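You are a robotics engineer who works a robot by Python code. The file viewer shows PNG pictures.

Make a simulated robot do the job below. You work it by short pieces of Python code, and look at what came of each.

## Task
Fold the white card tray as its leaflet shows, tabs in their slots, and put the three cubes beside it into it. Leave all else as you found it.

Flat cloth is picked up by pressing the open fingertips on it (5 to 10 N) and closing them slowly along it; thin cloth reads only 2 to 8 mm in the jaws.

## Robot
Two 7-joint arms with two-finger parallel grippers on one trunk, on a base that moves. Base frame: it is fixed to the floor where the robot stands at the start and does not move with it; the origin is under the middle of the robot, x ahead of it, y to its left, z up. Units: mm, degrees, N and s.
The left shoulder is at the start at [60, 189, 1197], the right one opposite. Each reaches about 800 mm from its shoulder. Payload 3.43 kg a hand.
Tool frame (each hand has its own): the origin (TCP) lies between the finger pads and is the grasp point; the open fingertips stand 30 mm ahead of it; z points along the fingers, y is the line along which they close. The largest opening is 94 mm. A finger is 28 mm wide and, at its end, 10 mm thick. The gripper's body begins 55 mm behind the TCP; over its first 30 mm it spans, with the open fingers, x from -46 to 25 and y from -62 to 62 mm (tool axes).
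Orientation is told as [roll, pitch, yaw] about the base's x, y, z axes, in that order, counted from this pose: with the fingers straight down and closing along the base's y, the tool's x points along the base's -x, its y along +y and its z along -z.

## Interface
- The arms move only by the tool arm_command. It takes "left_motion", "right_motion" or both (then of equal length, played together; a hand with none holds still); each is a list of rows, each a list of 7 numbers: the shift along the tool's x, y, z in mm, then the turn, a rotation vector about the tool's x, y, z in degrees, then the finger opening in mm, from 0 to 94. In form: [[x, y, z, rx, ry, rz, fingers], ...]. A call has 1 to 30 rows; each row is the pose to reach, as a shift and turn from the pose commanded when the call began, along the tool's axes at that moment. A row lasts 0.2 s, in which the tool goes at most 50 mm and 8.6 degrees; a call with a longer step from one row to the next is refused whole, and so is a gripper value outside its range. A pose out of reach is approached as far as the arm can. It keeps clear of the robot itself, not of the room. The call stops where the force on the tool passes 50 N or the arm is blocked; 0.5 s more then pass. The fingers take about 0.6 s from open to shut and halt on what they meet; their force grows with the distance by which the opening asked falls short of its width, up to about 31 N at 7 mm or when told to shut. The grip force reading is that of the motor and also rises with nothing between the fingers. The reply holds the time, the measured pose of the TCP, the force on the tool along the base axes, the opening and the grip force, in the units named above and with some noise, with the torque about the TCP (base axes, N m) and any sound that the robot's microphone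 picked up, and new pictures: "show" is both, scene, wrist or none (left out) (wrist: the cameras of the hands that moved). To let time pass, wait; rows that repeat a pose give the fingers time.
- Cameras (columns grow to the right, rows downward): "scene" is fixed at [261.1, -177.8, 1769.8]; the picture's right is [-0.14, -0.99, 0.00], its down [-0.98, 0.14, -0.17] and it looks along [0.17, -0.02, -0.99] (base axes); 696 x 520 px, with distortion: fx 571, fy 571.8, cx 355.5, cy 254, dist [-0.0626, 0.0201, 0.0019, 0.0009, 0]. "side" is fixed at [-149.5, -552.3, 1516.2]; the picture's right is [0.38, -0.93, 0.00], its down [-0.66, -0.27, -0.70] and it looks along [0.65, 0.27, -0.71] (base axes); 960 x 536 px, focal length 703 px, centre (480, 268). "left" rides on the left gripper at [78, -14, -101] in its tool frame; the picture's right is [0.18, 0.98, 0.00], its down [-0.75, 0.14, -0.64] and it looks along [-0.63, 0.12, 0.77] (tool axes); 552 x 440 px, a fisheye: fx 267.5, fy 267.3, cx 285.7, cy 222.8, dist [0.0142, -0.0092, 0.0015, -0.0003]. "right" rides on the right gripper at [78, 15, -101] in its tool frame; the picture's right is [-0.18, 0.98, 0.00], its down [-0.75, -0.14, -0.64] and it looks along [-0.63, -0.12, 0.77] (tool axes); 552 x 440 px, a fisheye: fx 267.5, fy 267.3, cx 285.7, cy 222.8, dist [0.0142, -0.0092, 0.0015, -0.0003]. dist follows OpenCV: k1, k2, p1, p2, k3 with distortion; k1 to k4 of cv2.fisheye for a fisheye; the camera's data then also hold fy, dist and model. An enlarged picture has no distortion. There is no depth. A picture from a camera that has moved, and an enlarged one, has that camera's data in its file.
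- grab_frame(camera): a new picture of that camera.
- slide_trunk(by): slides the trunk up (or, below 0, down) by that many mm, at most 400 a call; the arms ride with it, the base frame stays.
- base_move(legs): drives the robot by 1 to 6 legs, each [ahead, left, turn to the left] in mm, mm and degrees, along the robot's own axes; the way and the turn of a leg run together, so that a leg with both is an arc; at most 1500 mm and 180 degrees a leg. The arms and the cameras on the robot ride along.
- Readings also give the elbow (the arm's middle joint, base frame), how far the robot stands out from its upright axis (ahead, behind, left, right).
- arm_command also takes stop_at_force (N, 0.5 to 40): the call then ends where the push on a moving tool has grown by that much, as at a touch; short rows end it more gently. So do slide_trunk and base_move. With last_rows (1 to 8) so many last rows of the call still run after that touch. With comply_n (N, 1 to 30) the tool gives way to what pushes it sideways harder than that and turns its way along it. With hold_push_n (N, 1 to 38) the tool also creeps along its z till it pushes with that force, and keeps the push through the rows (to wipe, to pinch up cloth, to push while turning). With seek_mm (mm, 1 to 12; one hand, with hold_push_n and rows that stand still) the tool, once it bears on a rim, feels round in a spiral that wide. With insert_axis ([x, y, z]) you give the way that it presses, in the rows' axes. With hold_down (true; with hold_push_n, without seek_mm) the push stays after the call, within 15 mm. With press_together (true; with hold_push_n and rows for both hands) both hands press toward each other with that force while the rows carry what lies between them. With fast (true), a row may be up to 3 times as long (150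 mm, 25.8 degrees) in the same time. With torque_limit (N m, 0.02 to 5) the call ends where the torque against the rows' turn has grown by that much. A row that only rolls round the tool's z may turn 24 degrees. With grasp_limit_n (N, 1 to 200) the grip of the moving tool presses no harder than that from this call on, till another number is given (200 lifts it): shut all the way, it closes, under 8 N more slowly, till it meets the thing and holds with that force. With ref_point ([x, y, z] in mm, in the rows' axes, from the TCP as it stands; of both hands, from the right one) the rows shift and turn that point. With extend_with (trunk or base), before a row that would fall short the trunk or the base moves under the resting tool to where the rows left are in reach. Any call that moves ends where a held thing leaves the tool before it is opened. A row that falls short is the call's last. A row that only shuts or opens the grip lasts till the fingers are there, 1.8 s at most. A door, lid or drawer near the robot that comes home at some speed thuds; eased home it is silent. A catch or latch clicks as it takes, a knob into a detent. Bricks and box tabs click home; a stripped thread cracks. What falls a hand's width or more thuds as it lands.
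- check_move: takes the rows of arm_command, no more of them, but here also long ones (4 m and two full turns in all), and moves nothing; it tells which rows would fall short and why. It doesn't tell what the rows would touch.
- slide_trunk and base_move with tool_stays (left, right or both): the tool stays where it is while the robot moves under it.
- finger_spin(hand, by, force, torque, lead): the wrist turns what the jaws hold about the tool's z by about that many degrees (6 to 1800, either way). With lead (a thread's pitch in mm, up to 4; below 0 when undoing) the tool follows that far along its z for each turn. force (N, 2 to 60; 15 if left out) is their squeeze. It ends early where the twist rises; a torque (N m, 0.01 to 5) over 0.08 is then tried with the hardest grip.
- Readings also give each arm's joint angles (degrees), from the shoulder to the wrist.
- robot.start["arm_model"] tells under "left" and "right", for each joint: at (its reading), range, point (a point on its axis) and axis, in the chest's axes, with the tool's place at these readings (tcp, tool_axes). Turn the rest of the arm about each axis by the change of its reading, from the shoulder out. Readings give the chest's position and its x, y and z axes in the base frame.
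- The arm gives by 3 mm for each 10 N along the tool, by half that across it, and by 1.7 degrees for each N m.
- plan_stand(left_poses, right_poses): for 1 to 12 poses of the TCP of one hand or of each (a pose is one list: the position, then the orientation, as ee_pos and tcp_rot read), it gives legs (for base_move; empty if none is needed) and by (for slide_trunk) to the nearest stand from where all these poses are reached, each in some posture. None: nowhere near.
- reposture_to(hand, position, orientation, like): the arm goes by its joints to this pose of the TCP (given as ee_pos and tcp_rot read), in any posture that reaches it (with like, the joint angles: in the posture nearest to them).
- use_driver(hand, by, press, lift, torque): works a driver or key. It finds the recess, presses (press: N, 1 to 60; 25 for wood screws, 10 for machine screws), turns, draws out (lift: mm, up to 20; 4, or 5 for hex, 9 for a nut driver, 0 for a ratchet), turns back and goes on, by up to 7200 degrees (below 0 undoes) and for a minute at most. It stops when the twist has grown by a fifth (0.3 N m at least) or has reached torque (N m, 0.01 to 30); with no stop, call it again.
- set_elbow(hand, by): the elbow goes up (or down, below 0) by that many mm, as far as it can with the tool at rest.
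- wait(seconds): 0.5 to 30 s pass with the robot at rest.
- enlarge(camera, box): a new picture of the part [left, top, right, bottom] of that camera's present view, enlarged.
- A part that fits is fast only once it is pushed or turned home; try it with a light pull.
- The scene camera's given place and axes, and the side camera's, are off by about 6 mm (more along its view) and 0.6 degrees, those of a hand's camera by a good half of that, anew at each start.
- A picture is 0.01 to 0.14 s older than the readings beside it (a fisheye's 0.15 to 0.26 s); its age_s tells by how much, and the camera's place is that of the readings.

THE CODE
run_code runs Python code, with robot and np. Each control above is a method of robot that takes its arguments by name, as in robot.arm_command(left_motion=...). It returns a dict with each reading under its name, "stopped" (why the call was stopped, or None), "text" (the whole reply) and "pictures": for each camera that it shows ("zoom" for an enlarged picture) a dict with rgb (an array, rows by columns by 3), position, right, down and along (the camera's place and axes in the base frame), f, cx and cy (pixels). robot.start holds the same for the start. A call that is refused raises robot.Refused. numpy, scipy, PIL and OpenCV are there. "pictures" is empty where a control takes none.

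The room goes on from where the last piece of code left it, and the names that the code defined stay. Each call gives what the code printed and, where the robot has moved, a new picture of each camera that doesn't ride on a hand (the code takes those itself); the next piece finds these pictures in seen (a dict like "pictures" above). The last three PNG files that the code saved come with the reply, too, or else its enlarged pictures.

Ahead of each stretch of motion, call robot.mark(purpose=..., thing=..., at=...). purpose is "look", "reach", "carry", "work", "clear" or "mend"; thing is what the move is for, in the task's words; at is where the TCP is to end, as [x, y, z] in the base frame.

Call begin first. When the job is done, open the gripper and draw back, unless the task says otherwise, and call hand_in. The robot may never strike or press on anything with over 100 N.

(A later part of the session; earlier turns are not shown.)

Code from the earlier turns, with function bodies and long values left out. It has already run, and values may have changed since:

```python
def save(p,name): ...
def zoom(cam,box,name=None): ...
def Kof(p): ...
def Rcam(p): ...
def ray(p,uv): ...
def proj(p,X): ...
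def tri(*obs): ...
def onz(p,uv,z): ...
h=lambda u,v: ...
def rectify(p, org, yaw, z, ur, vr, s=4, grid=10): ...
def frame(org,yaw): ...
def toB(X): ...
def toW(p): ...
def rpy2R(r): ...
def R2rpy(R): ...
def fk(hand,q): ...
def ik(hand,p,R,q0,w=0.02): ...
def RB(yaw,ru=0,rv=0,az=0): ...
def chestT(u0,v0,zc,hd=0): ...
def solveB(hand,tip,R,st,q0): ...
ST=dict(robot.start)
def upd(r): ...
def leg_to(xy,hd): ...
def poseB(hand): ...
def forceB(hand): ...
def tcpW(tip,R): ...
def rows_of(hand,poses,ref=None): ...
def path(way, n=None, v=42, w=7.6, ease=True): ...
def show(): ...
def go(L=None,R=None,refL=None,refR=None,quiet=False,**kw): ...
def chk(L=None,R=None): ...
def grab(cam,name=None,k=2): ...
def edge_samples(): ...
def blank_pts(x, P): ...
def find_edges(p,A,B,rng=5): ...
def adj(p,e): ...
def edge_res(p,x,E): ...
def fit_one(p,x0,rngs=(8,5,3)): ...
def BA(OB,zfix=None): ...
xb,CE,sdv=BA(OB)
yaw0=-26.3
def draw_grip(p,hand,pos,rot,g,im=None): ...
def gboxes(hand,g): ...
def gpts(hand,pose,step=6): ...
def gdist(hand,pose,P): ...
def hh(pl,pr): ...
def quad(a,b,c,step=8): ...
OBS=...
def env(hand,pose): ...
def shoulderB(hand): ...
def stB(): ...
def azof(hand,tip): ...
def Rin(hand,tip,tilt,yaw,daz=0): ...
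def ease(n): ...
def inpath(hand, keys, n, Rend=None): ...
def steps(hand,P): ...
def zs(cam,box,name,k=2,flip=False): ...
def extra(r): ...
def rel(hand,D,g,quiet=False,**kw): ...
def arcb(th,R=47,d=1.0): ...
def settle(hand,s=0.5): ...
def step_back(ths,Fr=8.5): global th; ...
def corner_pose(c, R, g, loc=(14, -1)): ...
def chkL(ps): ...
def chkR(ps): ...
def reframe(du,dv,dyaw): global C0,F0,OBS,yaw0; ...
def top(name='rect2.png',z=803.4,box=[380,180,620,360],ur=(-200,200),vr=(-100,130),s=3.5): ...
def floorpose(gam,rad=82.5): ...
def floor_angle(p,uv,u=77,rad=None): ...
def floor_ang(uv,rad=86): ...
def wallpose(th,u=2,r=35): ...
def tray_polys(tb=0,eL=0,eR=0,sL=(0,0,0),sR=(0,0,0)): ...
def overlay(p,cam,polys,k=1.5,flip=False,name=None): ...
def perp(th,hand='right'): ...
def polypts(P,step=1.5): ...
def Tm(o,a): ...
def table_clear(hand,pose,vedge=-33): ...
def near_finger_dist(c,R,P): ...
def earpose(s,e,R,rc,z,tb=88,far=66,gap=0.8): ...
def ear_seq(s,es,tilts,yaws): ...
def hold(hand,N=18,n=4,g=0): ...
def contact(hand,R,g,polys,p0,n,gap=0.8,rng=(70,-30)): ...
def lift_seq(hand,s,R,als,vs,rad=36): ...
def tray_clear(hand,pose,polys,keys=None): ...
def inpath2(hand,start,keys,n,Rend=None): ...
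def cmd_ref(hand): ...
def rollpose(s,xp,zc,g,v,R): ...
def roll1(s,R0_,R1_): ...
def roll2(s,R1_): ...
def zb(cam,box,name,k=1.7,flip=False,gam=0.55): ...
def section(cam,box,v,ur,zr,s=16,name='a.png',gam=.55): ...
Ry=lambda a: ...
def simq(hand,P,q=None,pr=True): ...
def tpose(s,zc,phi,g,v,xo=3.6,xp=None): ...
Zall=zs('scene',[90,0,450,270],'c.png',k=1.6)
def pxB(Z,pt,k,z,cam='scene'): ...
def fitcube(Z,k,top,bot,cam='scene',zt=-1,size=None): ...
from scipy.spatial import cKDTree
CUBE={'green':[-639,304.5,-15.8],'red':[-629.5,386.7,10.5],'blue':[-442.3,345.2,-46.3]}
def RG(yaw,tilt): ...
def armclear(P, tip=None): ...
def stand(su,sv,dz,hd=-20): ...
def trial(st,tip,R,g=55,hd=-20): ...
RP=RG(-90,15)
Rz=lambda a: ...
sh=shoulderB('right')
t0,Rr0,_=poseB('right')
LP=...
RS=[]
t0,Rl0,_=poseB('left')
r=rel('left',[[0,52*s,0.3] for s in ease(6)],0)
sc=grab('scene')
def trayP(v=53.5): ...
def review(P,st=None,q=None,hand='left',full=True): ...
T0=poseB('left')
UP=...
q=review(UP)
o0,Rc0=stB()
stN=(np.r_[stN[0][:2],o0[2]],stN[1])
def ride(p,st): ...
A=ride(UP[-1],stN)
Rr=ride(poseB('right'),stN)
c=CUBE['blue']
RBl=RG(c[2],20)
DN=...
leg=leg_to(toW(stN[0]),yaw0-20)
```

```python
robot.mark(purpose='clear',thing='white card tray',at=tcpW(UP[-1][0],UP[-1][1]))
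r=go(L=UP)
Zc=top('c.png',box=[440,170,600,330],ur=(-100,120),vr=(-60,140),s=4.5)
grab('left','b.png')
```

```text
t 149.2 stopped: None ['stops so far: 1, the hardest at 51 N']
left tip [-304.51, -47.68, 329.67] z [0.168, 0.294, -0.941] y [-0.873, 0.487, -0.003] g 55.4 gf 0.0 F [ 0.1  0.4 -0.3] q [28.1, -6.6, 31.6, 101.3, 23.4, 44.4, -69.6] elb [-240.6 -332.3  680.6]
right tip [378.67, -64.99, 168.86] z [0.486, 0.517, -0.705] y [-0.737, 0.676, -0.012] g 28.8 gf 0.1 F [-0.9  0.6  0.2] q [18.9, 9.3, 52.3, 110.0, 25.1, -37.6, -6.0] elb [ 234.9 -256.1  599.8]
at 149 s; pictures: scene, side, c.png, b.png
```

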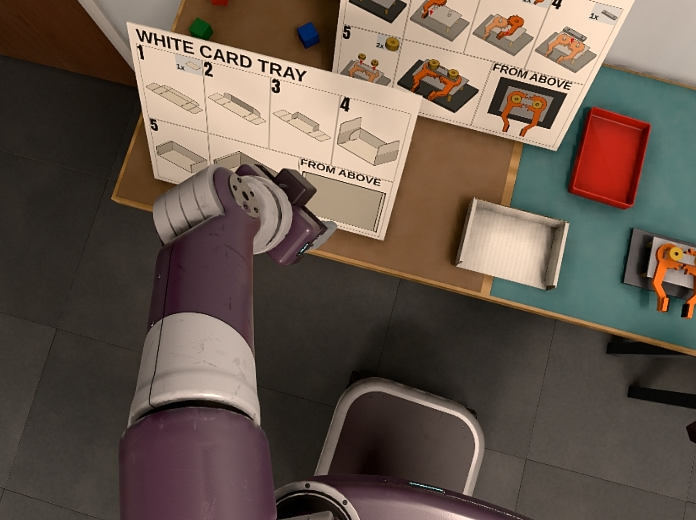

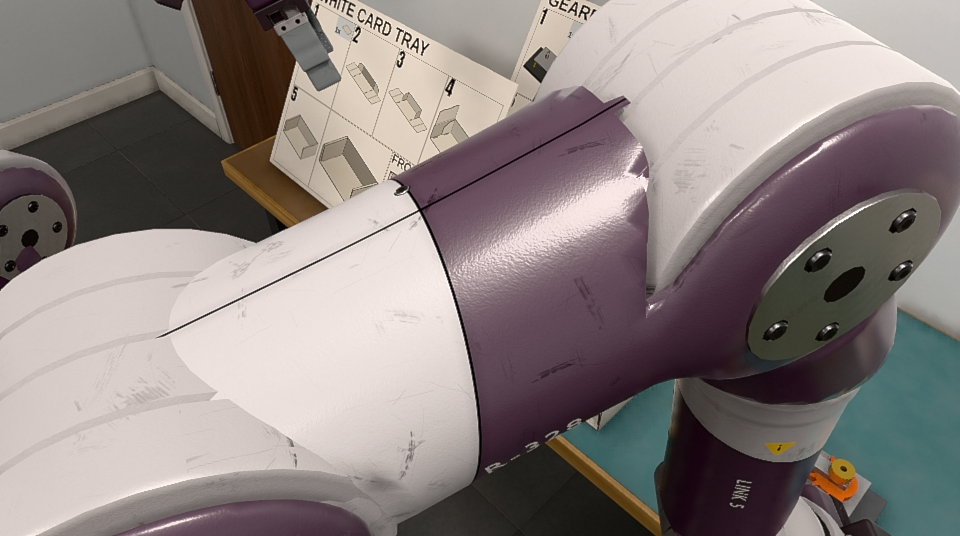

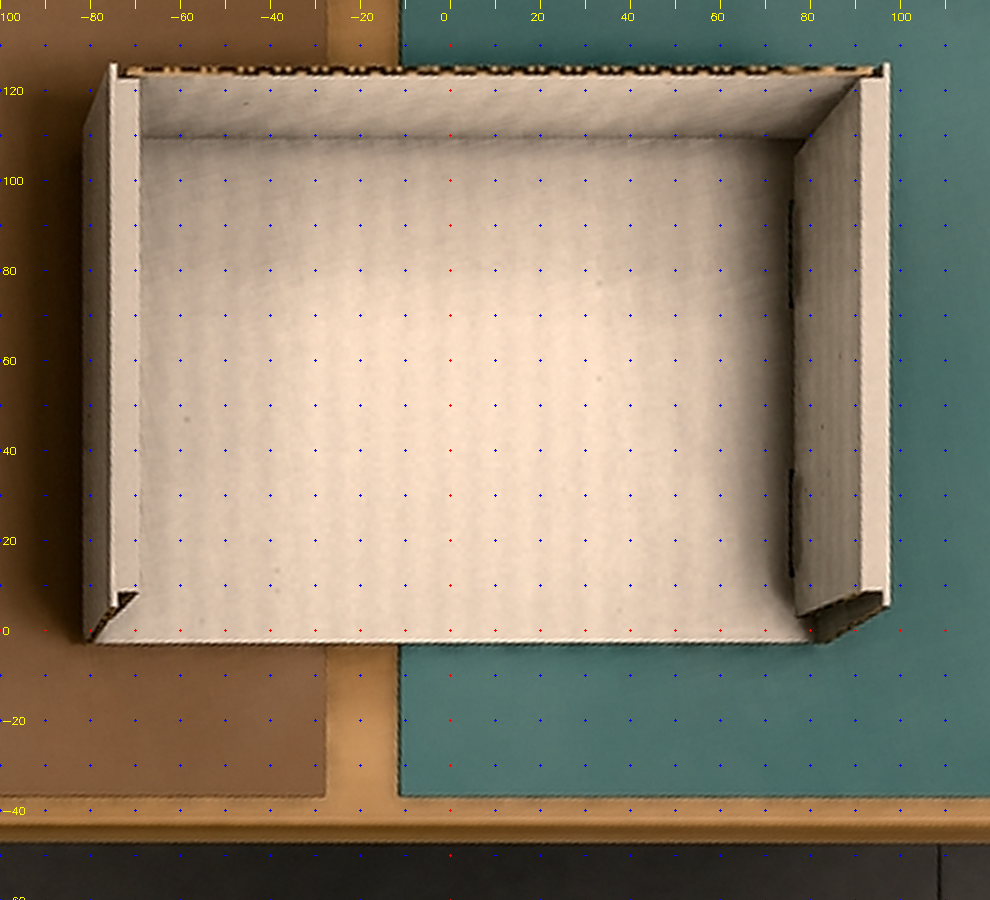

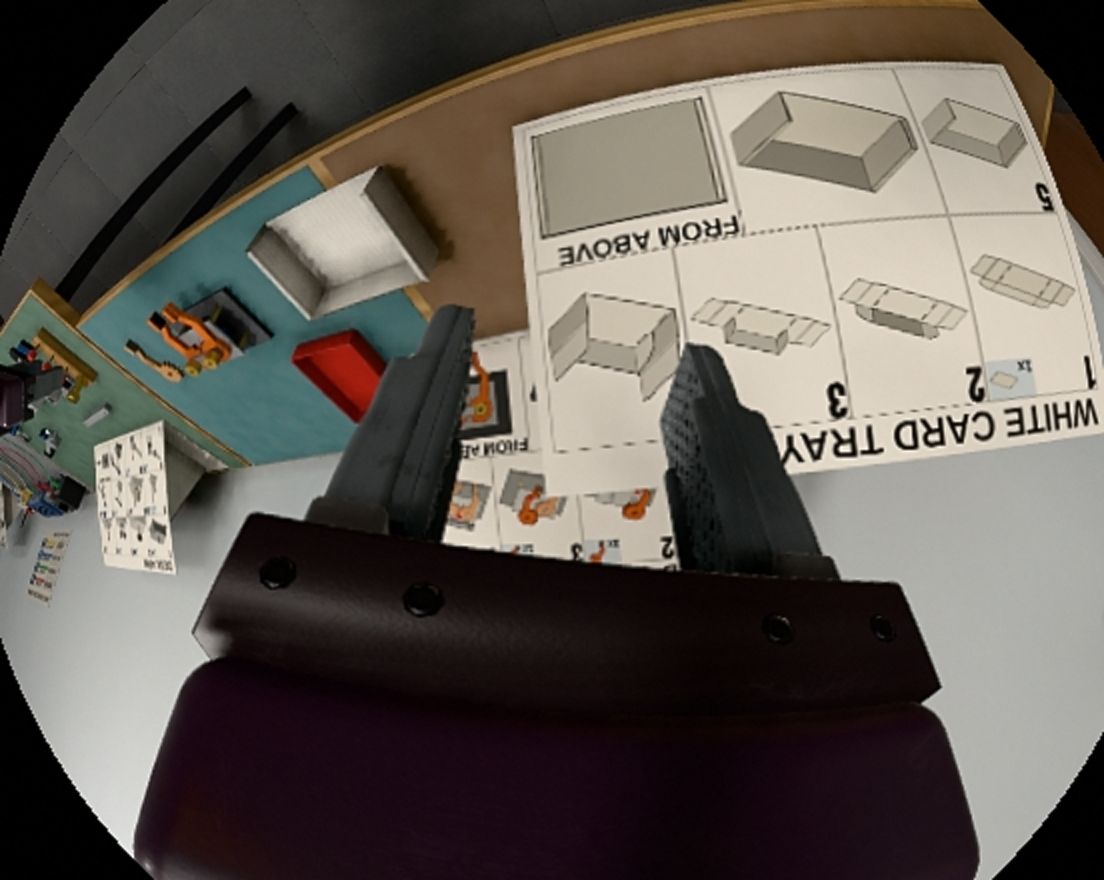

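```python
pl=grab('left')
o1,d1=ray(adj(pl,CE['left']),np.array([544,497])/2); o2,d2=ray(adj(Zall,CE['scene']),np.array([1022,304])/1.6)
s=np.linalg.lstsq(np.c_[d1,-d2],o2-o1,rcond=None)[0]; pa,pb=toB(o1+s[0]*d1),toB(o2+s[1]*d2); print(pa,pb)
if max(pa[2],pb[2])<285:
    robot.mark(purpose='reach',thing='blue cube',at=tcpW(np.array([c[0],c[1],8.]),RBl))
    r=upd(robot.base_move(legs=[leg_to(toW(stN[0]),yaw0-20)])); print(r['stopped'],extra(r),ST['robot x, y, heading']); show()
    print(shoulderB('left'),stB()[0])
    pl=grab('left','a.png')
```

```text
[-208.6  159.7  265.4] [-209.3  160.1  265.6]
None ['stops so far: 1, the hardest at 51 N'] [240.2, -96.4, -42.9]
left tip [-420.6, 266.81, 329.37] z [0.244, 0.234, -0.941] y [-0.695, 0.719, -0.002] g 55.4 gf 0.1 F [-0.6  1.2 -0.6] q [28.1, -6.8, 31.7, 101.5, 23.3, 44.1, -69.7] elb [-444.3  -29.   683.6]
right tip [227.3, 50.92, 168.67] z [0.616, 0.353, -0.704] y [-0.51, 0.86, -0.015] g 28.8 gf 0.0 F [ 0.4 -0.3  0.8] q [18.9, 9.3, 52.3, 110.0, 25.1, -37.6, -6.0] elb [ 34.9 -92.4 598.2]
[-434.6 -103.1  395.8] [-275.  -223.5  395.9]
at 152 s; pictures: scene, side, a.png
```

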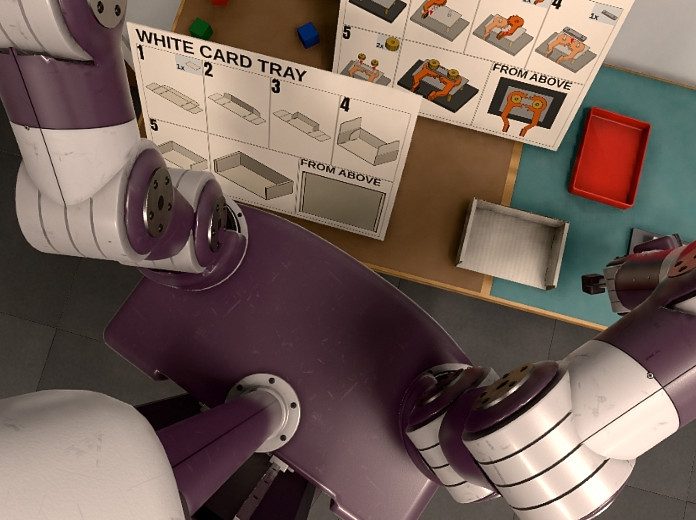

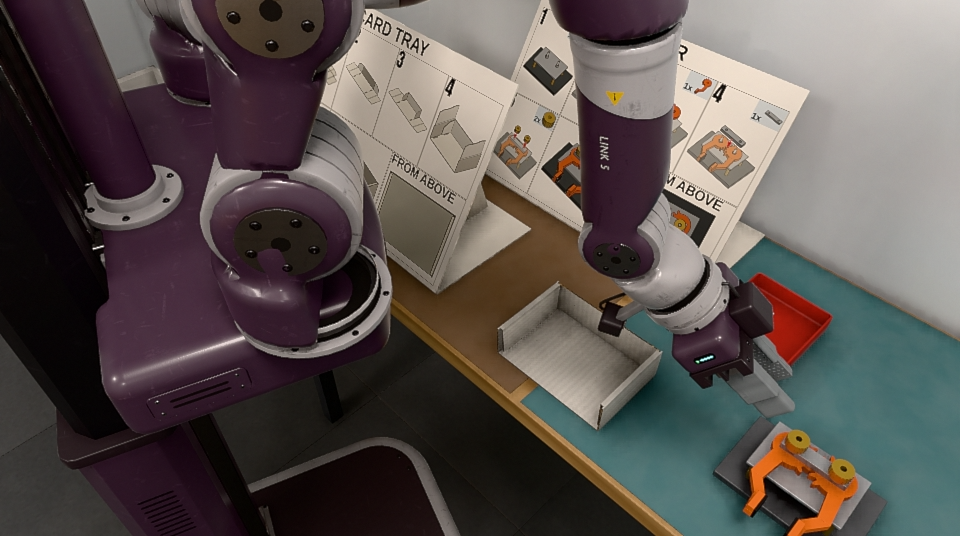

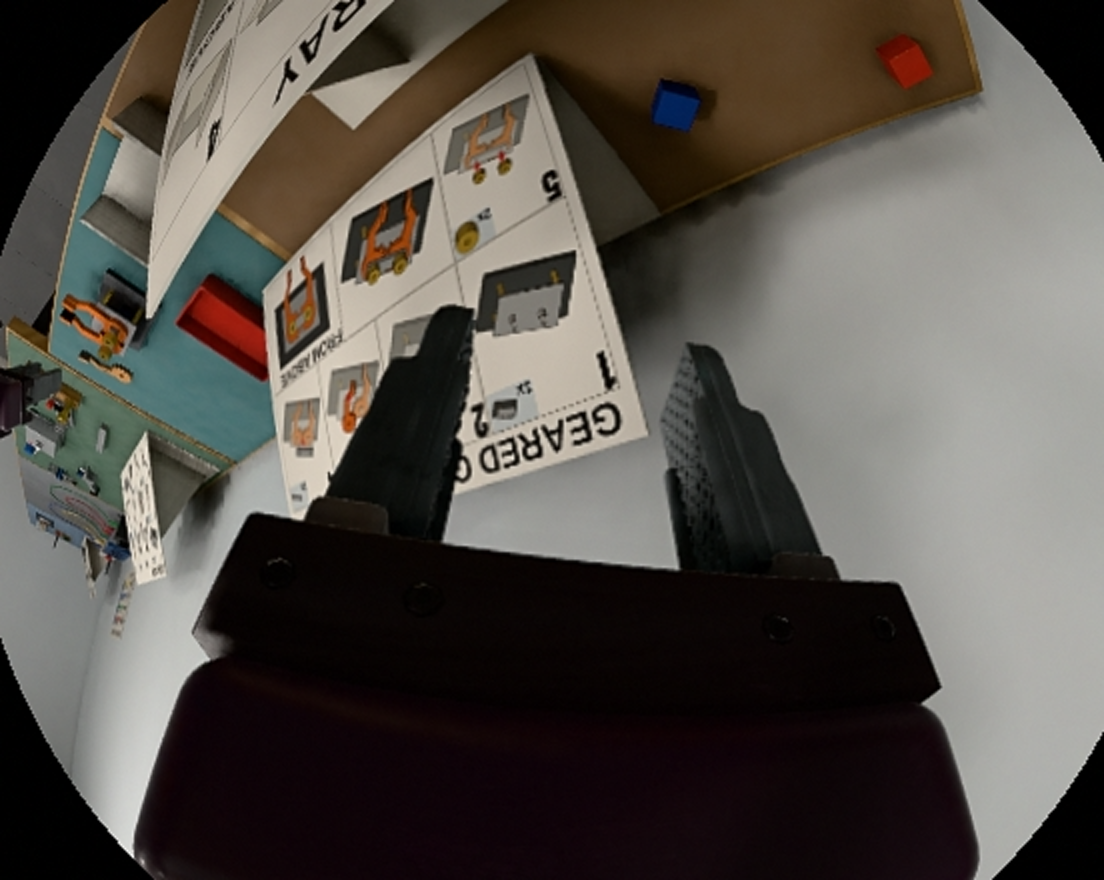

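```python
Z1=zb('left',[313,28,363,78],'a.png',k=1.5,gam=.7); Z2=zb('left',[427,5,477,55],'b.png',k=1.5,gam=.7)
for n,pt,z in[('L2 BL',(531,54),0),('L2 TL',(648,436),266),('L2 back',(663,214),0),('table corner',(982,92),-1),('L1 foot',(353,128),2)]: print(n,pxB(pl,pt,2,z,'left'))
```

```text
L2 BL [-370.   253.3    0. ]
L2 TL [-373.6  401.6  266. ]
L2 back [-373.5  444.2    0. ]
table corner [-696.8  445.6   -1. ]
L1 foot [-208.3  203.6    2. ]
at 152 s; pictures: a.png, b.png
```

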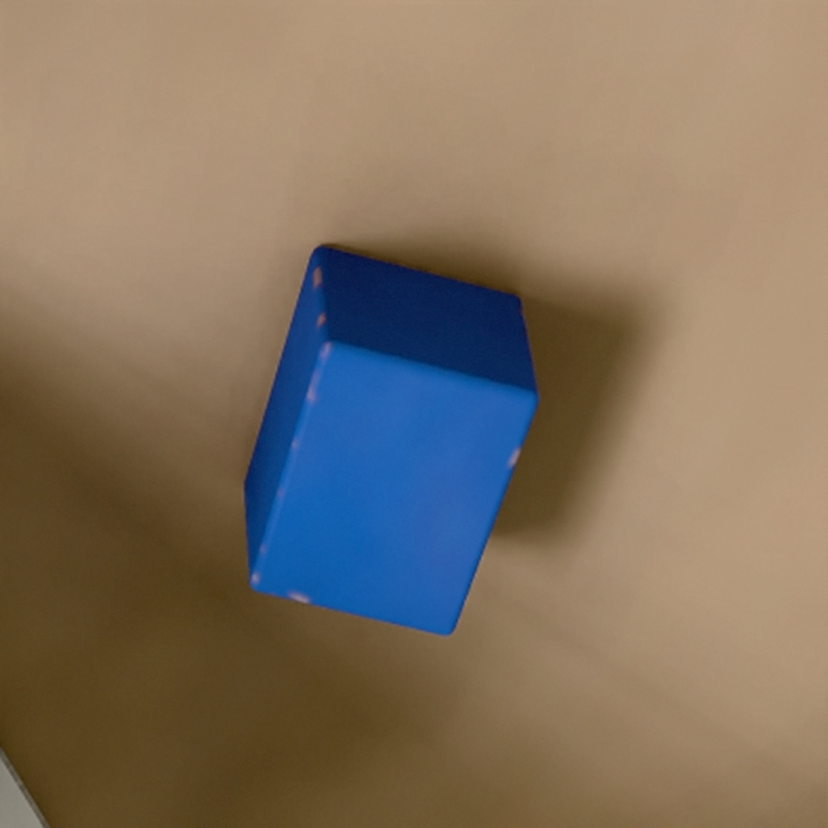

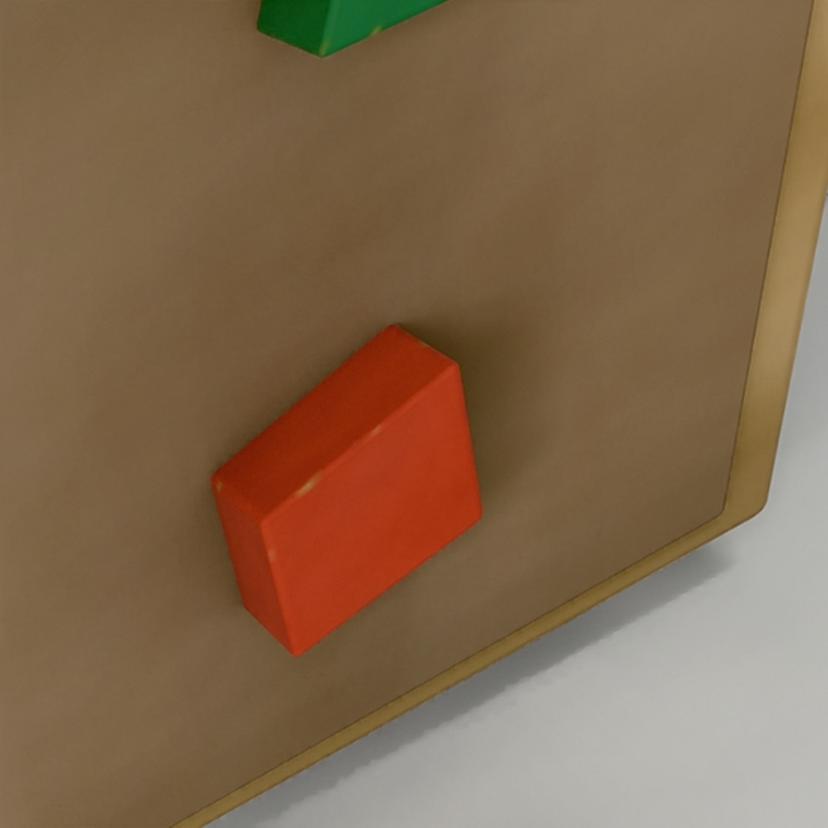

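```python
print('blue',fitcube(Z1,1.5,{0:(539,394),1:(326,341),2:(250,589),3:(454,637)},{0:(521,296),1:(314,243)},cam='left'))
print('red',fitcube(Z2,1.5,{0:(459,362),1:(262,519),2:(296,658),3:(484,516)},{0:(393,321),1:(211,478),2:(242,605)},cam='left'))
OBS['L2']=np.vstack([OBS['L2'],[(-373,v,z) for z in range(0,267,6) for v in np.arange(253+z*.558,445-z*.16,6)]])
KD=cKDTree(np.vstack([OBS['L1'],OBS['L2'],OBS['wall']]))
def grasp(c,tilt,d=7.):
    R=RG(c[2],tilt); return np.array([c[0],c[1],14.5])+d*R[:,2],R
gt,RBl=grasp(CUBE['blue'],20); print(gt)
DN=path([poseB('left'),(gt+[-16,-12,162],RBl,55),(gt+[-10,-8,52],RBl,48),(gt,RBl,48)])
review(DN); chk(L=DN)
```

```text
blue (array([-440.4,  347.4,  133.7,   28.8]), np.float64(1.9))
red (array([-626.2,  387.8,  190.3,   28.8]), np.float64(3.9))
[-440.6  346.9    7.9]
[-427, 277, 315] 55 [28, -4, 33, 100, 24, 42, -71] 0.0 arm 162 {}
[-438, 296, 283] 55 [30, 2, 35, 96, 26, 39, -75] 0.0 arm 142 {}
[-447, 313, 250] 55 [31, 7, 37, 92, 29, 36, -79] 0.0 arm 125 {'L1': (72, 'cam'), 'L2': (83, 'tip')}
[-453, 327, 215] 55 [31, 13, 39, 88, 32, 33, -84] 0.0 arm 112 {'L1': (62, 'cam'), 'L2': (66, 'tip'), 'wall': (82, 'tip')}
[-456, 334, 178] 55 [32, 18, 42, 84, 35, 30, -88] 0.0 arm 105 {'L1': (60, 'cam'), 'L2': (54, 'tip'), 'wall': (75, 'tip')}
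[-456, 336, 140] 53 [32, 22, 46, 81, 40, 27, -93] 0.0 arm 103 {'L1': (63, 'cam'), 'L2': (49, 'tip'), 'wall': (73, 'tip')}
[-454, 337, 102] 50 [31, 26, 49, 76, 45, 24, -98] 0.0 arm 91 {'L1': (80, 'cam'), 'L2': (47, 'tip'), 'wall': (73, 'tip')}
[-451, 339, 64] 48 [31, 31, 53, 70, 50, 22, -103] 0.0 arm 77 {'L1': (83, 'flange'), 'L2': (45, 'tip'), 'wall': (73, 'tip')}
[-445, 343, 26] 48 [30, 38, 55, 63, 53, 21, -106] 0.0 arm 67 {'L1': (80, 'flange'), 'L2': (39, 'tip'), 'wall': (68, 'tip')}
[-441, 347, 8] 48 [29, 41, 55, 60, 54, 20, -107] 0.0 arm 64 {'L1': (86, 'cam'), 'L2': (35, 'tip'), 'wall': (65, 'tip')}
every row is in reach
at 152 s; pictures: scene, side
```

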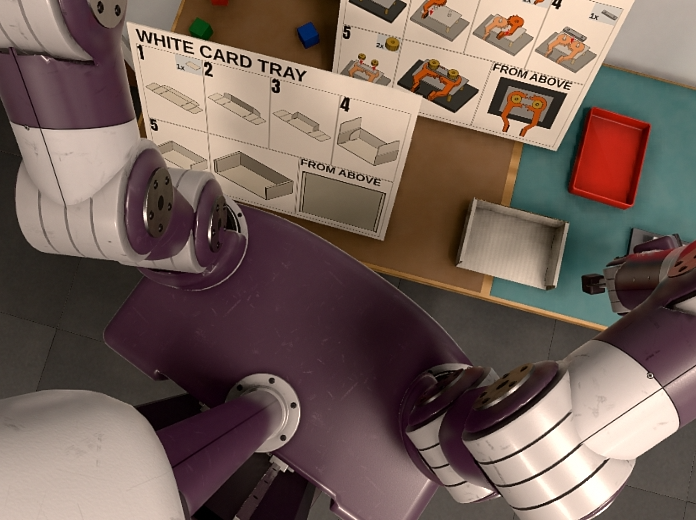

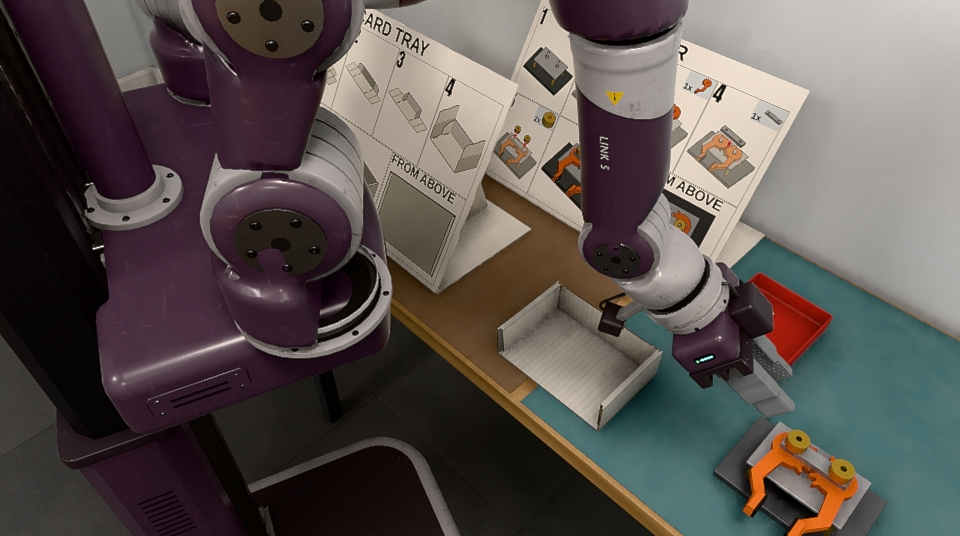

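```python
CUBE={'green':[-637,306,-15.8],'red':[-627,387.5,10.4],'blue':[-441,346.7,-46.3]}
gt,RBl=grasp(CUBE['blue'],20,5)
DN=path([poseB('left'),(gt+[-16,-12,160],RBl,55),(gt+[-10,-8,52],RBl,50),(gt,RBl,50)])
robot.mark(purpose='reach',thing='blue cube',at=tcpW(gt,RBl))
r=go(L=DN)
pl=grab('left','a.png')
def cubepoly(c,z0=-1,s=28.8):
    XY=np.array([(1,1),(-1,1),(-1,-1),(1,-1)])*s/2@Rz(c[2])[:2,:2].T+c[:2]
    return {'t':np.c_[XY,np.full(4,z0+s)],'b':np.c_[XY,np.full(4,z0)]}
overlay(pl,'left',cubepoly(CUBE['blue']),k=2,name='a.png');
```

```text
t 154.9 stopped: None ['stops so far: 1, the hardest at 51 N']
left tip [-439.24, 347.02, 8.46] z [0.245, 0.232, -0.941] y [-0.69, 0.723, -0.002] g 51.5 gf 0.1 F [ 0.5 -0.1 -0.2] q [29.1, 42.7, 51.5, 62.7, 55.6, 19.9, -107.7] elb [-475.5  156.5  467.1]
right tip [226.54, 50.22, 170.2] z [0.616, 0.355, -0.703] y [-0.511, 0.86, -0.014] g 28.8 gf 0.0 F [ 0.3 -0.4 -0.2] q [19.0, 9.2, 52.4, 110.1, 25.0, -37.7, -5.9] elb [ 35.5 -90.7 597. ]
at 155 s; pictures: scene, side, a.png
```

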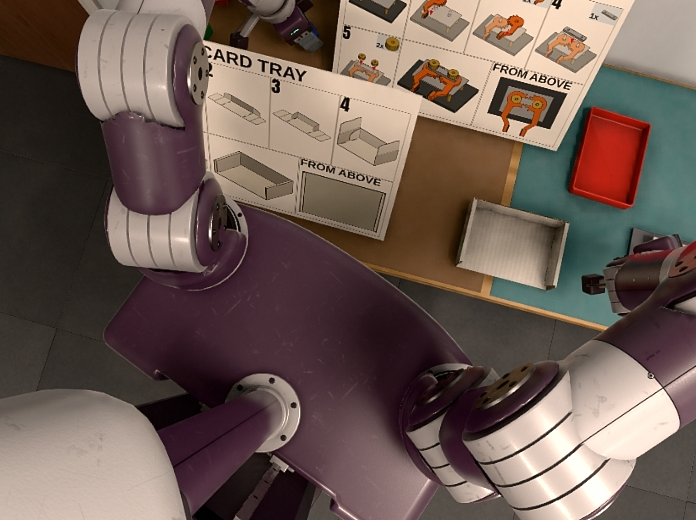

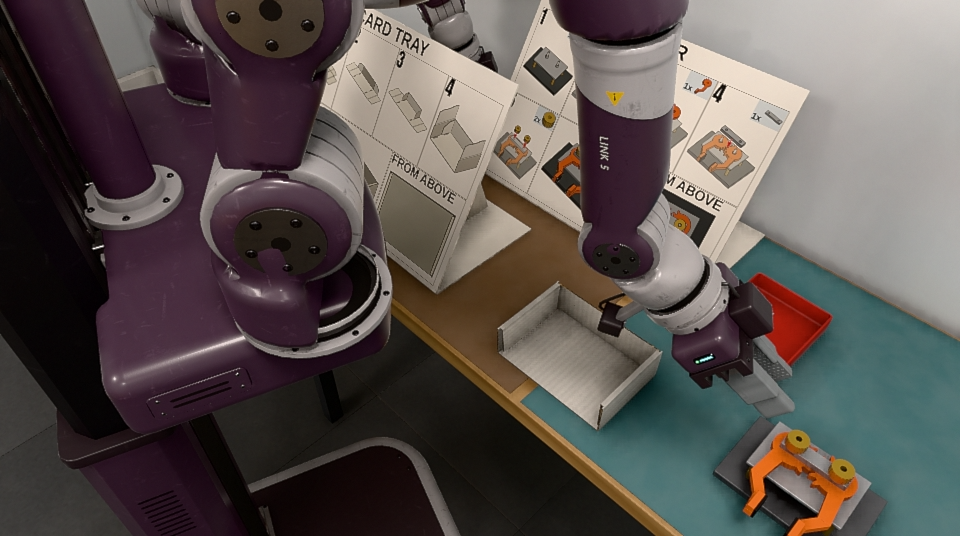

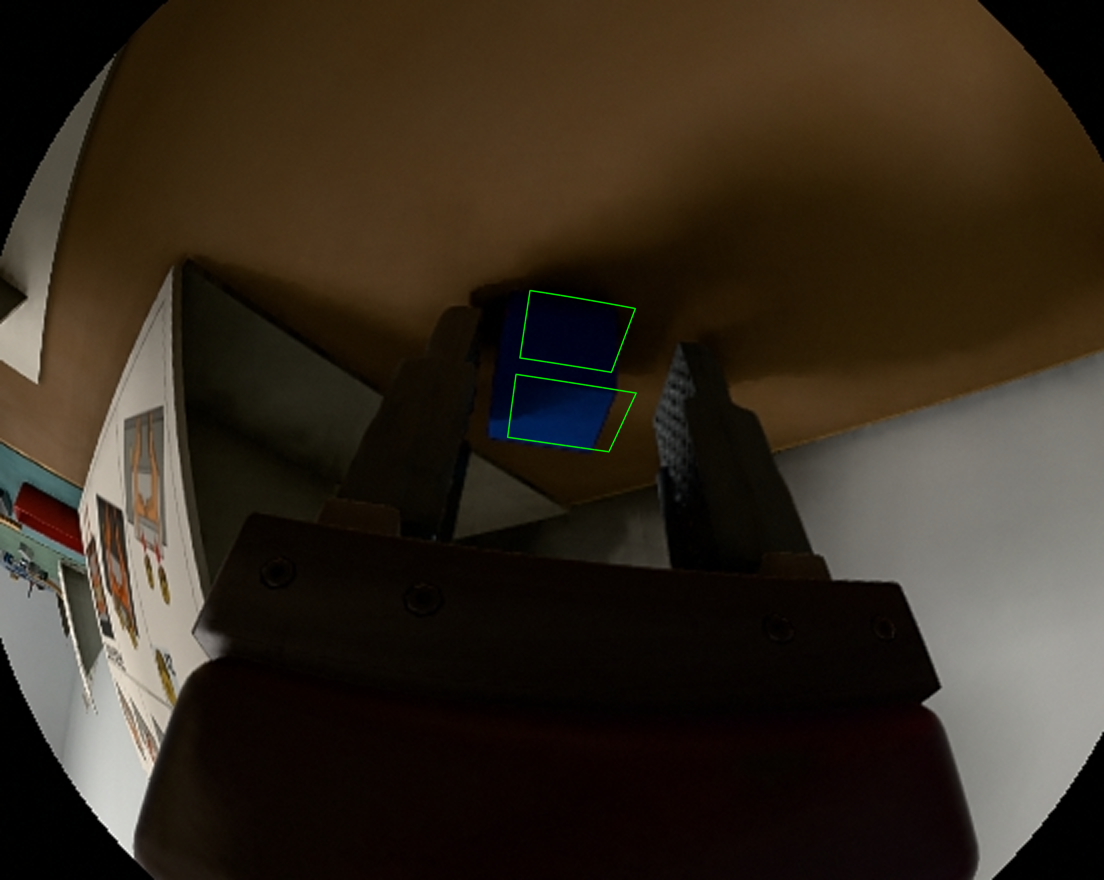

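```python
def armarm(J):
    o,Rc=stB(); JR=fk('right',np.array(ST['right_joint angles']))[2]@Rc.T+o; JR=np.vstack([JR,poseB('right')[0]-90*poseB('right')[1][:,2]])
    rad=[85,75,70,62,52,48,50]; best=1e9
    for i in range(1,6):
        A=np.linspace(J[i],J[i+1],8)
        for k in range(7):
            B=np.linspace(JR[k],JR[k+1],8); best=min(best,np.linalg.norm(A[:,None]-B,axis=2).min()-rad[i]-rad[k])
    return round(best)
def review2(P,q=None,cube=True):
    st=stB(); q=np.array(ST['left_joint angles'] if q is None else q,float); TPP=trayP()
    for p in P:
        q,e1,e2,J=solveB('left',p[0],p[1],st,q); e=env('left',p); cc=KD.query(p[0]-5*p[1][:,2])[0]-25
        print(np.round(p[0]).astype(int).tolist(),int(p[2]),np.round(q).astype(int).tolist(),round(e1+e2,1),'arm',armclear(J),'aa',armarm(J),'hh',hh(p,poseB('right'))[0],'cube',round(cc),{k:e[k] for k in('L1','L2','wall') if e[k][0]<70},tray_clear('left',p,TPP,keys=['back','flapL','flapR','spineL','spineR']) if p[0][0]>-120 and p[0][2]<100 else '')
    return q
def carry_path(start,tilt,uplace,mid,zplace):
    t0,R0g,_=start; Rp=RG(-90,tilt); pt=np.array([uplace,60,zplace])+5*np.r_[Rp[:2,2],0]
    way=[(t0,R0g,0)]+[(np.array(p,float),RG(y,t),0) for p,y,t in mid]+[(pt+[0,0,60],Rp,0),(pt+[0,0,6],Rp,0)]
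    return path(way,v=46,w=8),pt,Rp
S=poseB('left')
CA,pt,Rp=carry_path(S,20,42,[((-449,339,62),-46,20),((-453,333,175),-46,20),((-405,285,285),-52,20),((-250,215,320),-70,20),((-70,125,270),-82,20),((25,70,150),-89,20)],S[0][2]+1.5)
print(len(CA),steps('left',CA)); review2(CA); chk(L=CA)
```

```text
23 (np.float64(44.7), np.float64(4.9))
[-444, 343, 30] 0 [30, 39, 51, 66, 54, 20, -107] 0.0 arm 70 aa 218 hh 569 cube 47 {'L2': (42, 'body'), 'wall': (69, 'body')} 
[-450, 338, 74] 0 [31, 31, 49, 74, 50, 22, -103] 0.0 arm 81 aa 218 hh 563 cube 53 {'L2': (55, 'bump')} 
[-452, 336, 119] 0 [31, 25, 45, 80, 44, 24, -97] 0.0 arm 98 aa 218 hh 556 cube 55 {'L2': (63, 'tip')} 
[-453, 334, 163] 0 [31, 20, 41, 85, 38, 28, -91] 0.0 arm 105 aa 218 hh 550 cube 57 {'L1': (57, 'cam'), 'L2': (64, 'tip')} 
[-449, 326, 207] 0 [31, 15, 38, 89, 33, 32, -86] 0.0 arm 112 aa 218 hh 540 cube 58 {'L1': (61, 'cam'), 'L2': (66, 'tip')} 
[-434, 311, 246] 0 [29, 8, 36, 94, 30, 36, -82] 0.0 arm 126 aa 218 hh 518 cube 63 {} 
[-412, 290, 279] 0 [26, 2, 34, 98, 28, 38, -79] 0.0 arm 145 aa 218 hh 490 cube 77 {} 
[-377, 269, 298] 0 [21, -3, 33, 102, 27, 40, -77] 0.0 arm 157 aa 218 hh 452 cube 97 {} 
[-337, 251, 310] 0 [15, -5, 32, 104, 26, 41, -74] 0.0 arm 162 aa 218 hh 413 cube 86 {} 
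[-295, 235, 317] 0 [7, -6, 31, 105, 25, 41, -70] 0.0 arm 164 aa 218 hh 373 cube 74 {} 
[-254, 217, 320] 0 [0, -7, 31, 105, 24, 40, -66] 0.0 arm 164 aa 218 hh 333 cube 61 {} 
[-213, 197, 317] 0 [-8, -6, 31, 105, 23, 38, -61] 0.0 arm 158 aa 218 hh 291 cube 45 {'L1': (54, 'tip')} 
[-173, 178, 310] 0 [-15, -4, 31, 104, 22, 36, -56] 0.0 arm 148 aa 218 hh 249 cube 38 {'L1': (46, 'tip')} 
[-135, 159, 298] 0 [-22, -1, 31, 102, 21, 33, -51] 0.0 arm 137 aa 218 hh 207 cube 56 {'L1': (66, 'tip')} 
[-97, 139, 283] 0 [-29, 3, 31, 100, 20, 30, -48] 0.0 arm 132 aa 183 hh 166 cube 88 {} 
[-61, 120, 264] 0 [-34, 8, 32, 96, 20, 28, -45] 0.0 arm 133 aa 145 hh 127 cube 124 {} 
[-30, 102, 237] 0 [-39, 13, 32, 93, 20, 25, -43] 0.0 arm 135 aa 111 hh 95 cube 156 {} 
[-4, 87, 205] 0 [-42, 19, 33, 89, 22, 22, -43] 0.0 arm 140 aa 82 hh 72 cube 181 {} 
[18, 74, 167] 0 [-45, 26, 35, 84, 24, 19, -45] 0.0 arm 149 aa 60 hh 59 cube 202 {} 
[33, 66, 126] 0 [-47, 32, 37, 78, 28, 16, -48] 0.0 arm 148 aa 52 hh 40 cube 199 {} 
[43, 60, 83] 0 [-48, 39, 39, 71, 32, 14, -52] 0.0 arm 143 aa 50 hh 36 cube 184 {} (44, 'spineR', 'tip')
[44, 60, 38] 0 [-48, 44, 44, 63, 37, 12, -58] 0.0 arm 131 aa 61 hh 48 cube 170 {} (19, 'flapR', 'tip')
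[44, 60, 16] 0 [-48, 47, 46, 59, 39, 12, -60] 0.0 arm 125 aa 67 hh 54 cube 166 {} (19, 'flapR', 'tip')
every row is in reach
at 155 s; pictures: scene, side
```

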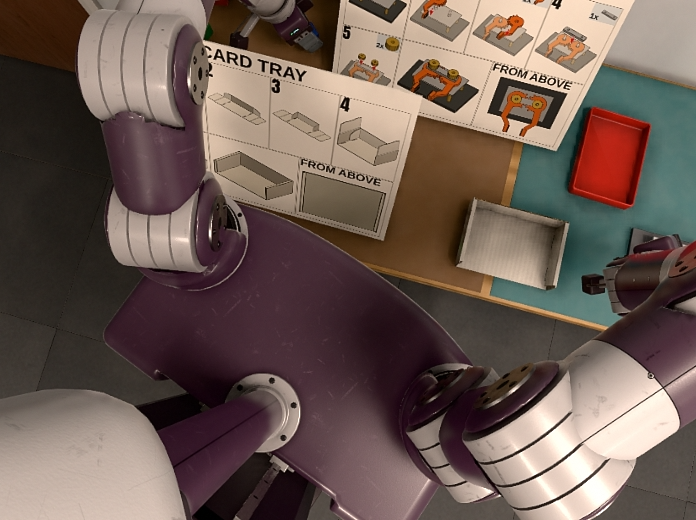

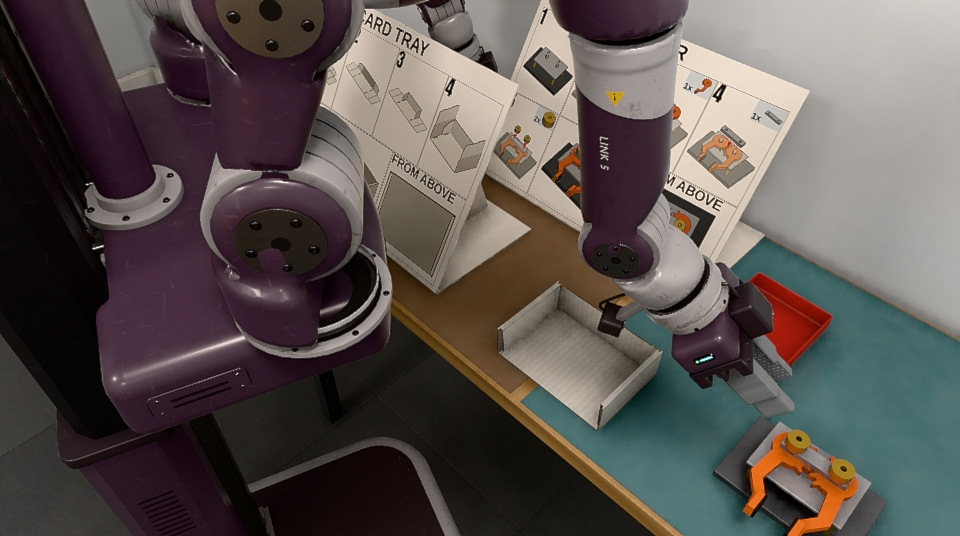

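```python
def grip():
    r=upd(robot.arm_command(left_motion=[[0,0,0,0,0,0,0]],grasp_limit_n=20)); print('grip',ST['left_grip_width'],ST['left_grasp_force'],forceB('left'),r['stopped']); return 24<ST['left_grip_width']<33
if grip():
    sh=shoulderB('right'); t0,Rr0,_=poseB('right'); RS=[(sh+Rz(-25*s)@(t0-sh),Rz(-25*s)@Rr0,28) for s in ease(10)]; RS+=[RS[-1]]*(len(CA)-10)
    robot.mark(purpose='carry',thing='blue cube',at=tcpW(pt,Rp))
    r=go(L=CA,R=RS)
grab('left','a.png'); zs('side',[480,250,700,440],'b.png',k=1.4);
```

```text
grip 28.5 18.7 [ 0.7 -0.4 -0.2] None
t 162.0 stopped: None ['stops so far: 1, the hardest at 51 N']
left tip [41.68, 60.46, 16.61] z [0.342, 0.005, -0.94] y [-0.006, 1.0, 0.003] g 28.5 gf 18.1 F [ 0.   1.  -0.6] q [-47.5, 47.1, 44.5, 62.0, 44.5, 10.6, -65.2] elb [-178.8    2.3  467.4]
right tip [317.76, -103.61, 169.94] z [0.709, 0.063, -0.702] y [-0.101, 0.995, -0.012] g 28.8 gf 0.0 F [ 1.5 -0.5 -0.3] q [43.7, 7.8, 54.1, 109.4, 25.5, -37.4, -6.3] elb [  84.1 -155.8  600.1]
at 162 s; pictures: scene, side, a.png, b.png
```

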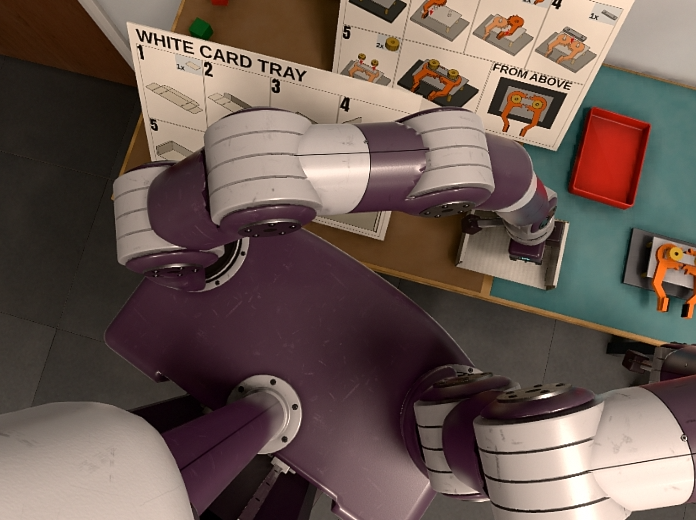

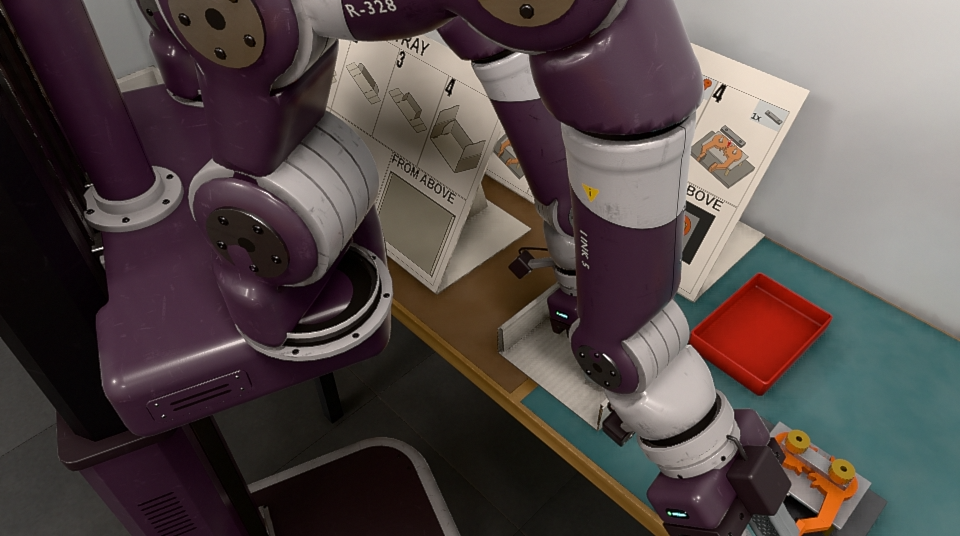

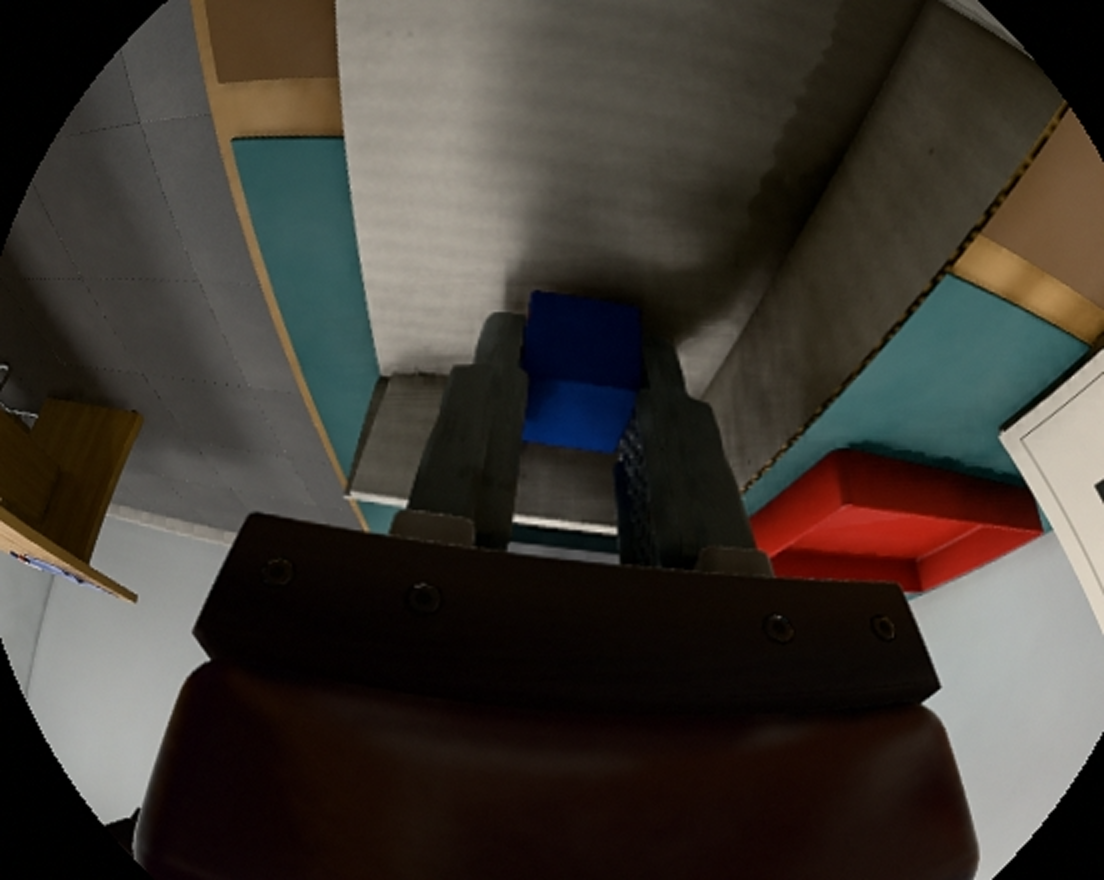

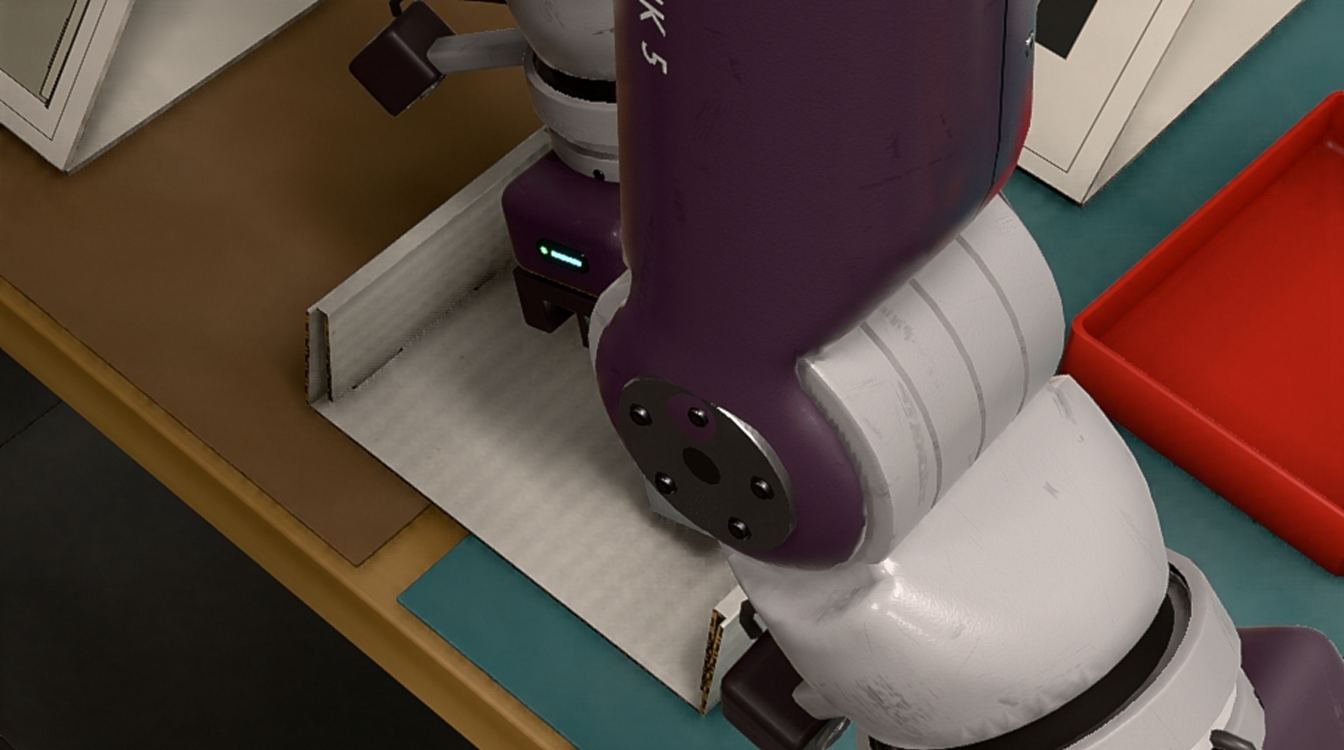

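```python
def lower():
    r=rel('left',[[0,0,-d] for d in(3,5.5,7.5,9,10.5)],0,stop_at_force=3,quiet=True); print('lower',r['stopped'],poseB('left')[0].round(1),forceB('left')); return r
def fetch_path(start,c,tilt,mid):
    t0,Ra,_=start; gt,Rg=grasp(c,tilt,5)
    way=[(t0,Ra,48),(t0+[-3,0,55],Ra,48)]+[(np.array(p,float),RG(y,t),55) for p,y,t in mid]+[(gt-52*Rg[:,2],Rg,55),(gt,Rg,55)]
    return path(way,v=47,w=8),gt,Rg
midR=[((15,75,160),-88,20),((-80,130,268),-76,19),((-270,230,315),-45,18),((-480,320,285),-12,15),((-600,362,170),6,12)]
FA,gt,Rg=fetch_path((pt,Rp,48),CUBE['red'],12,midR); print(len(FA),steps('left',FA)); review2(FA); chk(L=FA)
lower();
```

```text
25 (np.float64(45.6), np.float64(7.2))
[43, 60, 33] 48 [-47, 46, 42, 65, 42, 11, -63] 0.0 arm 130 aa 110 hh 153 cube 169 {} (14, 'back', 'fing')
[39, 60, 78] 48 [-47, 40, 38, 74, 37, 13, -57] 0.0 arm 139 aa 112 hh 145 cube 182 {} (31, 'back', 'tip')
[29, 66, 122] 52 [-46, 33, 35, 81, 31, 15, -52] 0.0 arm 143 aa 120 hh 150 cube 196 {} 
[13, 76, 164] 55 [-44, 27, 33, 87, 27, 18, -48] 0.0 arm 143 aa 133 hh 156 cube 197 {} 
[-9, 89, 202] 55 [-42, 21, 30, 92, 22, 20, -42] 0.0 arm 136 aa 146 hh 169 cube 176 {} 
[-36, 105, 235] 55 [-38, 15, 29, 97, 19, 23, -39] 0.0 arm 131 aa 164 hh 192 cube 149 {} 
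[-68, 124, 262] 55 [-34, 10, 27, 100, 17, 26, -38] 0.0 arm 129 aa 187 hh 225 cube 116 {} 
[-106, 144, 279] 55 [-29, 5, 27, 104, 16, 28, -35] 0.0 arm 128 aa 209 hh 264 cube 79 {} 
[-145, 166, 293] 55 [-23, 1, 26, 107, 14, 29, -33] 0.0 arm 134 aa 218 hh 306 cube 46 {'L1': (58, 'tip')} 
[-184, 187, 304] 55 [-16, -1, 25, 109, 14, 31, -33] 0.0 arm 144 aa 218 hh 348 cube 34 {'L1': (41, 'tip')} 
[-225, 208, 312] 55 [-9, -3, 25, 110, 13, 32, -33] 0.0 arm 154 aa 218 hh 392 cube 49 {'L1': (42, 'tip')} 
[-267, 228, 315] 55 [-2, -4, 24, 111, 13, 33, -34] 0.0 arm 160 aa 218 hh 435 cube 68 {'L1': (59, 'tip')} 
[-309, 248, 314] 55 [5, -3, 24, 110, 13, 34, -34] 0.0 arm 164 aa 218 hh 479 cube 84 {} 
[-351, 267, 310] 55 [12, -1, 24, 108, 13, 34, -34] 0.0 arm 166 aa 218 hh 519 cube 100 {} 
[-394, 285, 304] 55 [18, 2, 24, 106, 12, 34, -34] 0.0 arm 156 aa 218 hh 559 cube 87 {} 
[-436, 303, 296] 55 [24, 6, 24, 102, 11, 35, -32] 0.0 arm 139 aa 218 hh 599 cube 86 {} 
[-478, 319, 285] 55 [29, 10, 23, 98, 10, 35, -29] 0.0 arm 122 aa 218 hh 632 cube 102 {} 
[-518, 333, 266] 55 [34, 16, 23, 94, 9, 35, -28] 0.0 arm 107 aa 218 hh 662 cube 88 {} 
[-552, 344, 238] 55 [37, 22, 23, 89, 9, 33, -27] 0.0 arm 94 aa 218 hh 687 cube 77 {} 
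[-581, 354, 204] 55 [40, 29, 23, 85, 8, 31, -24] 0.0 arm 82 aa 218 hh 709 cube 67 {'wall': (66, 'bump')} 
[-602, 363, 164] 55 [41, 36, 23, 80, 6, 29, -20] 0.0 arm 71 aa 218 hh 726 cube 58 {'wall': (54, 'bump')} 
[-616, 370, 121] 55 [42, 43, 24, 75, 7, 26, -20] 0.0 arm 64 aa 218 hh 741 cube 52 {'wall': (47, 'bump')} 
[-624, 375, 77] 55 [43, 50, 24, 70, 7, 24, -19] 0.0 arm 58 aa 218 hh 755 cube 46 {'wall': (41, 'bump')} 
[-627, 384, 32] 55 [43, 59, 23, 64, 7, 22, -18] 0.0 arm 50 aa 218 hh 769 cube 38 {'wall': (32, 'bump')} 
[-627, 389, 10] 55 [42, 64, 22, 61, 7, 22, -18] 0.0 arm 45 aa 218 hh 777 cube 33 {'wall': (28, 'bump')} 
every row is in reach
lower stopped in row 4 (left hand): the force on the tool changed by as much as was asked; the commanded pose now lies on the row's line, as far along as the tool got [42.5 59.3 11.5] [ 0.4 -0.  -0.5]
at 163 s; pictures: scene, side
```

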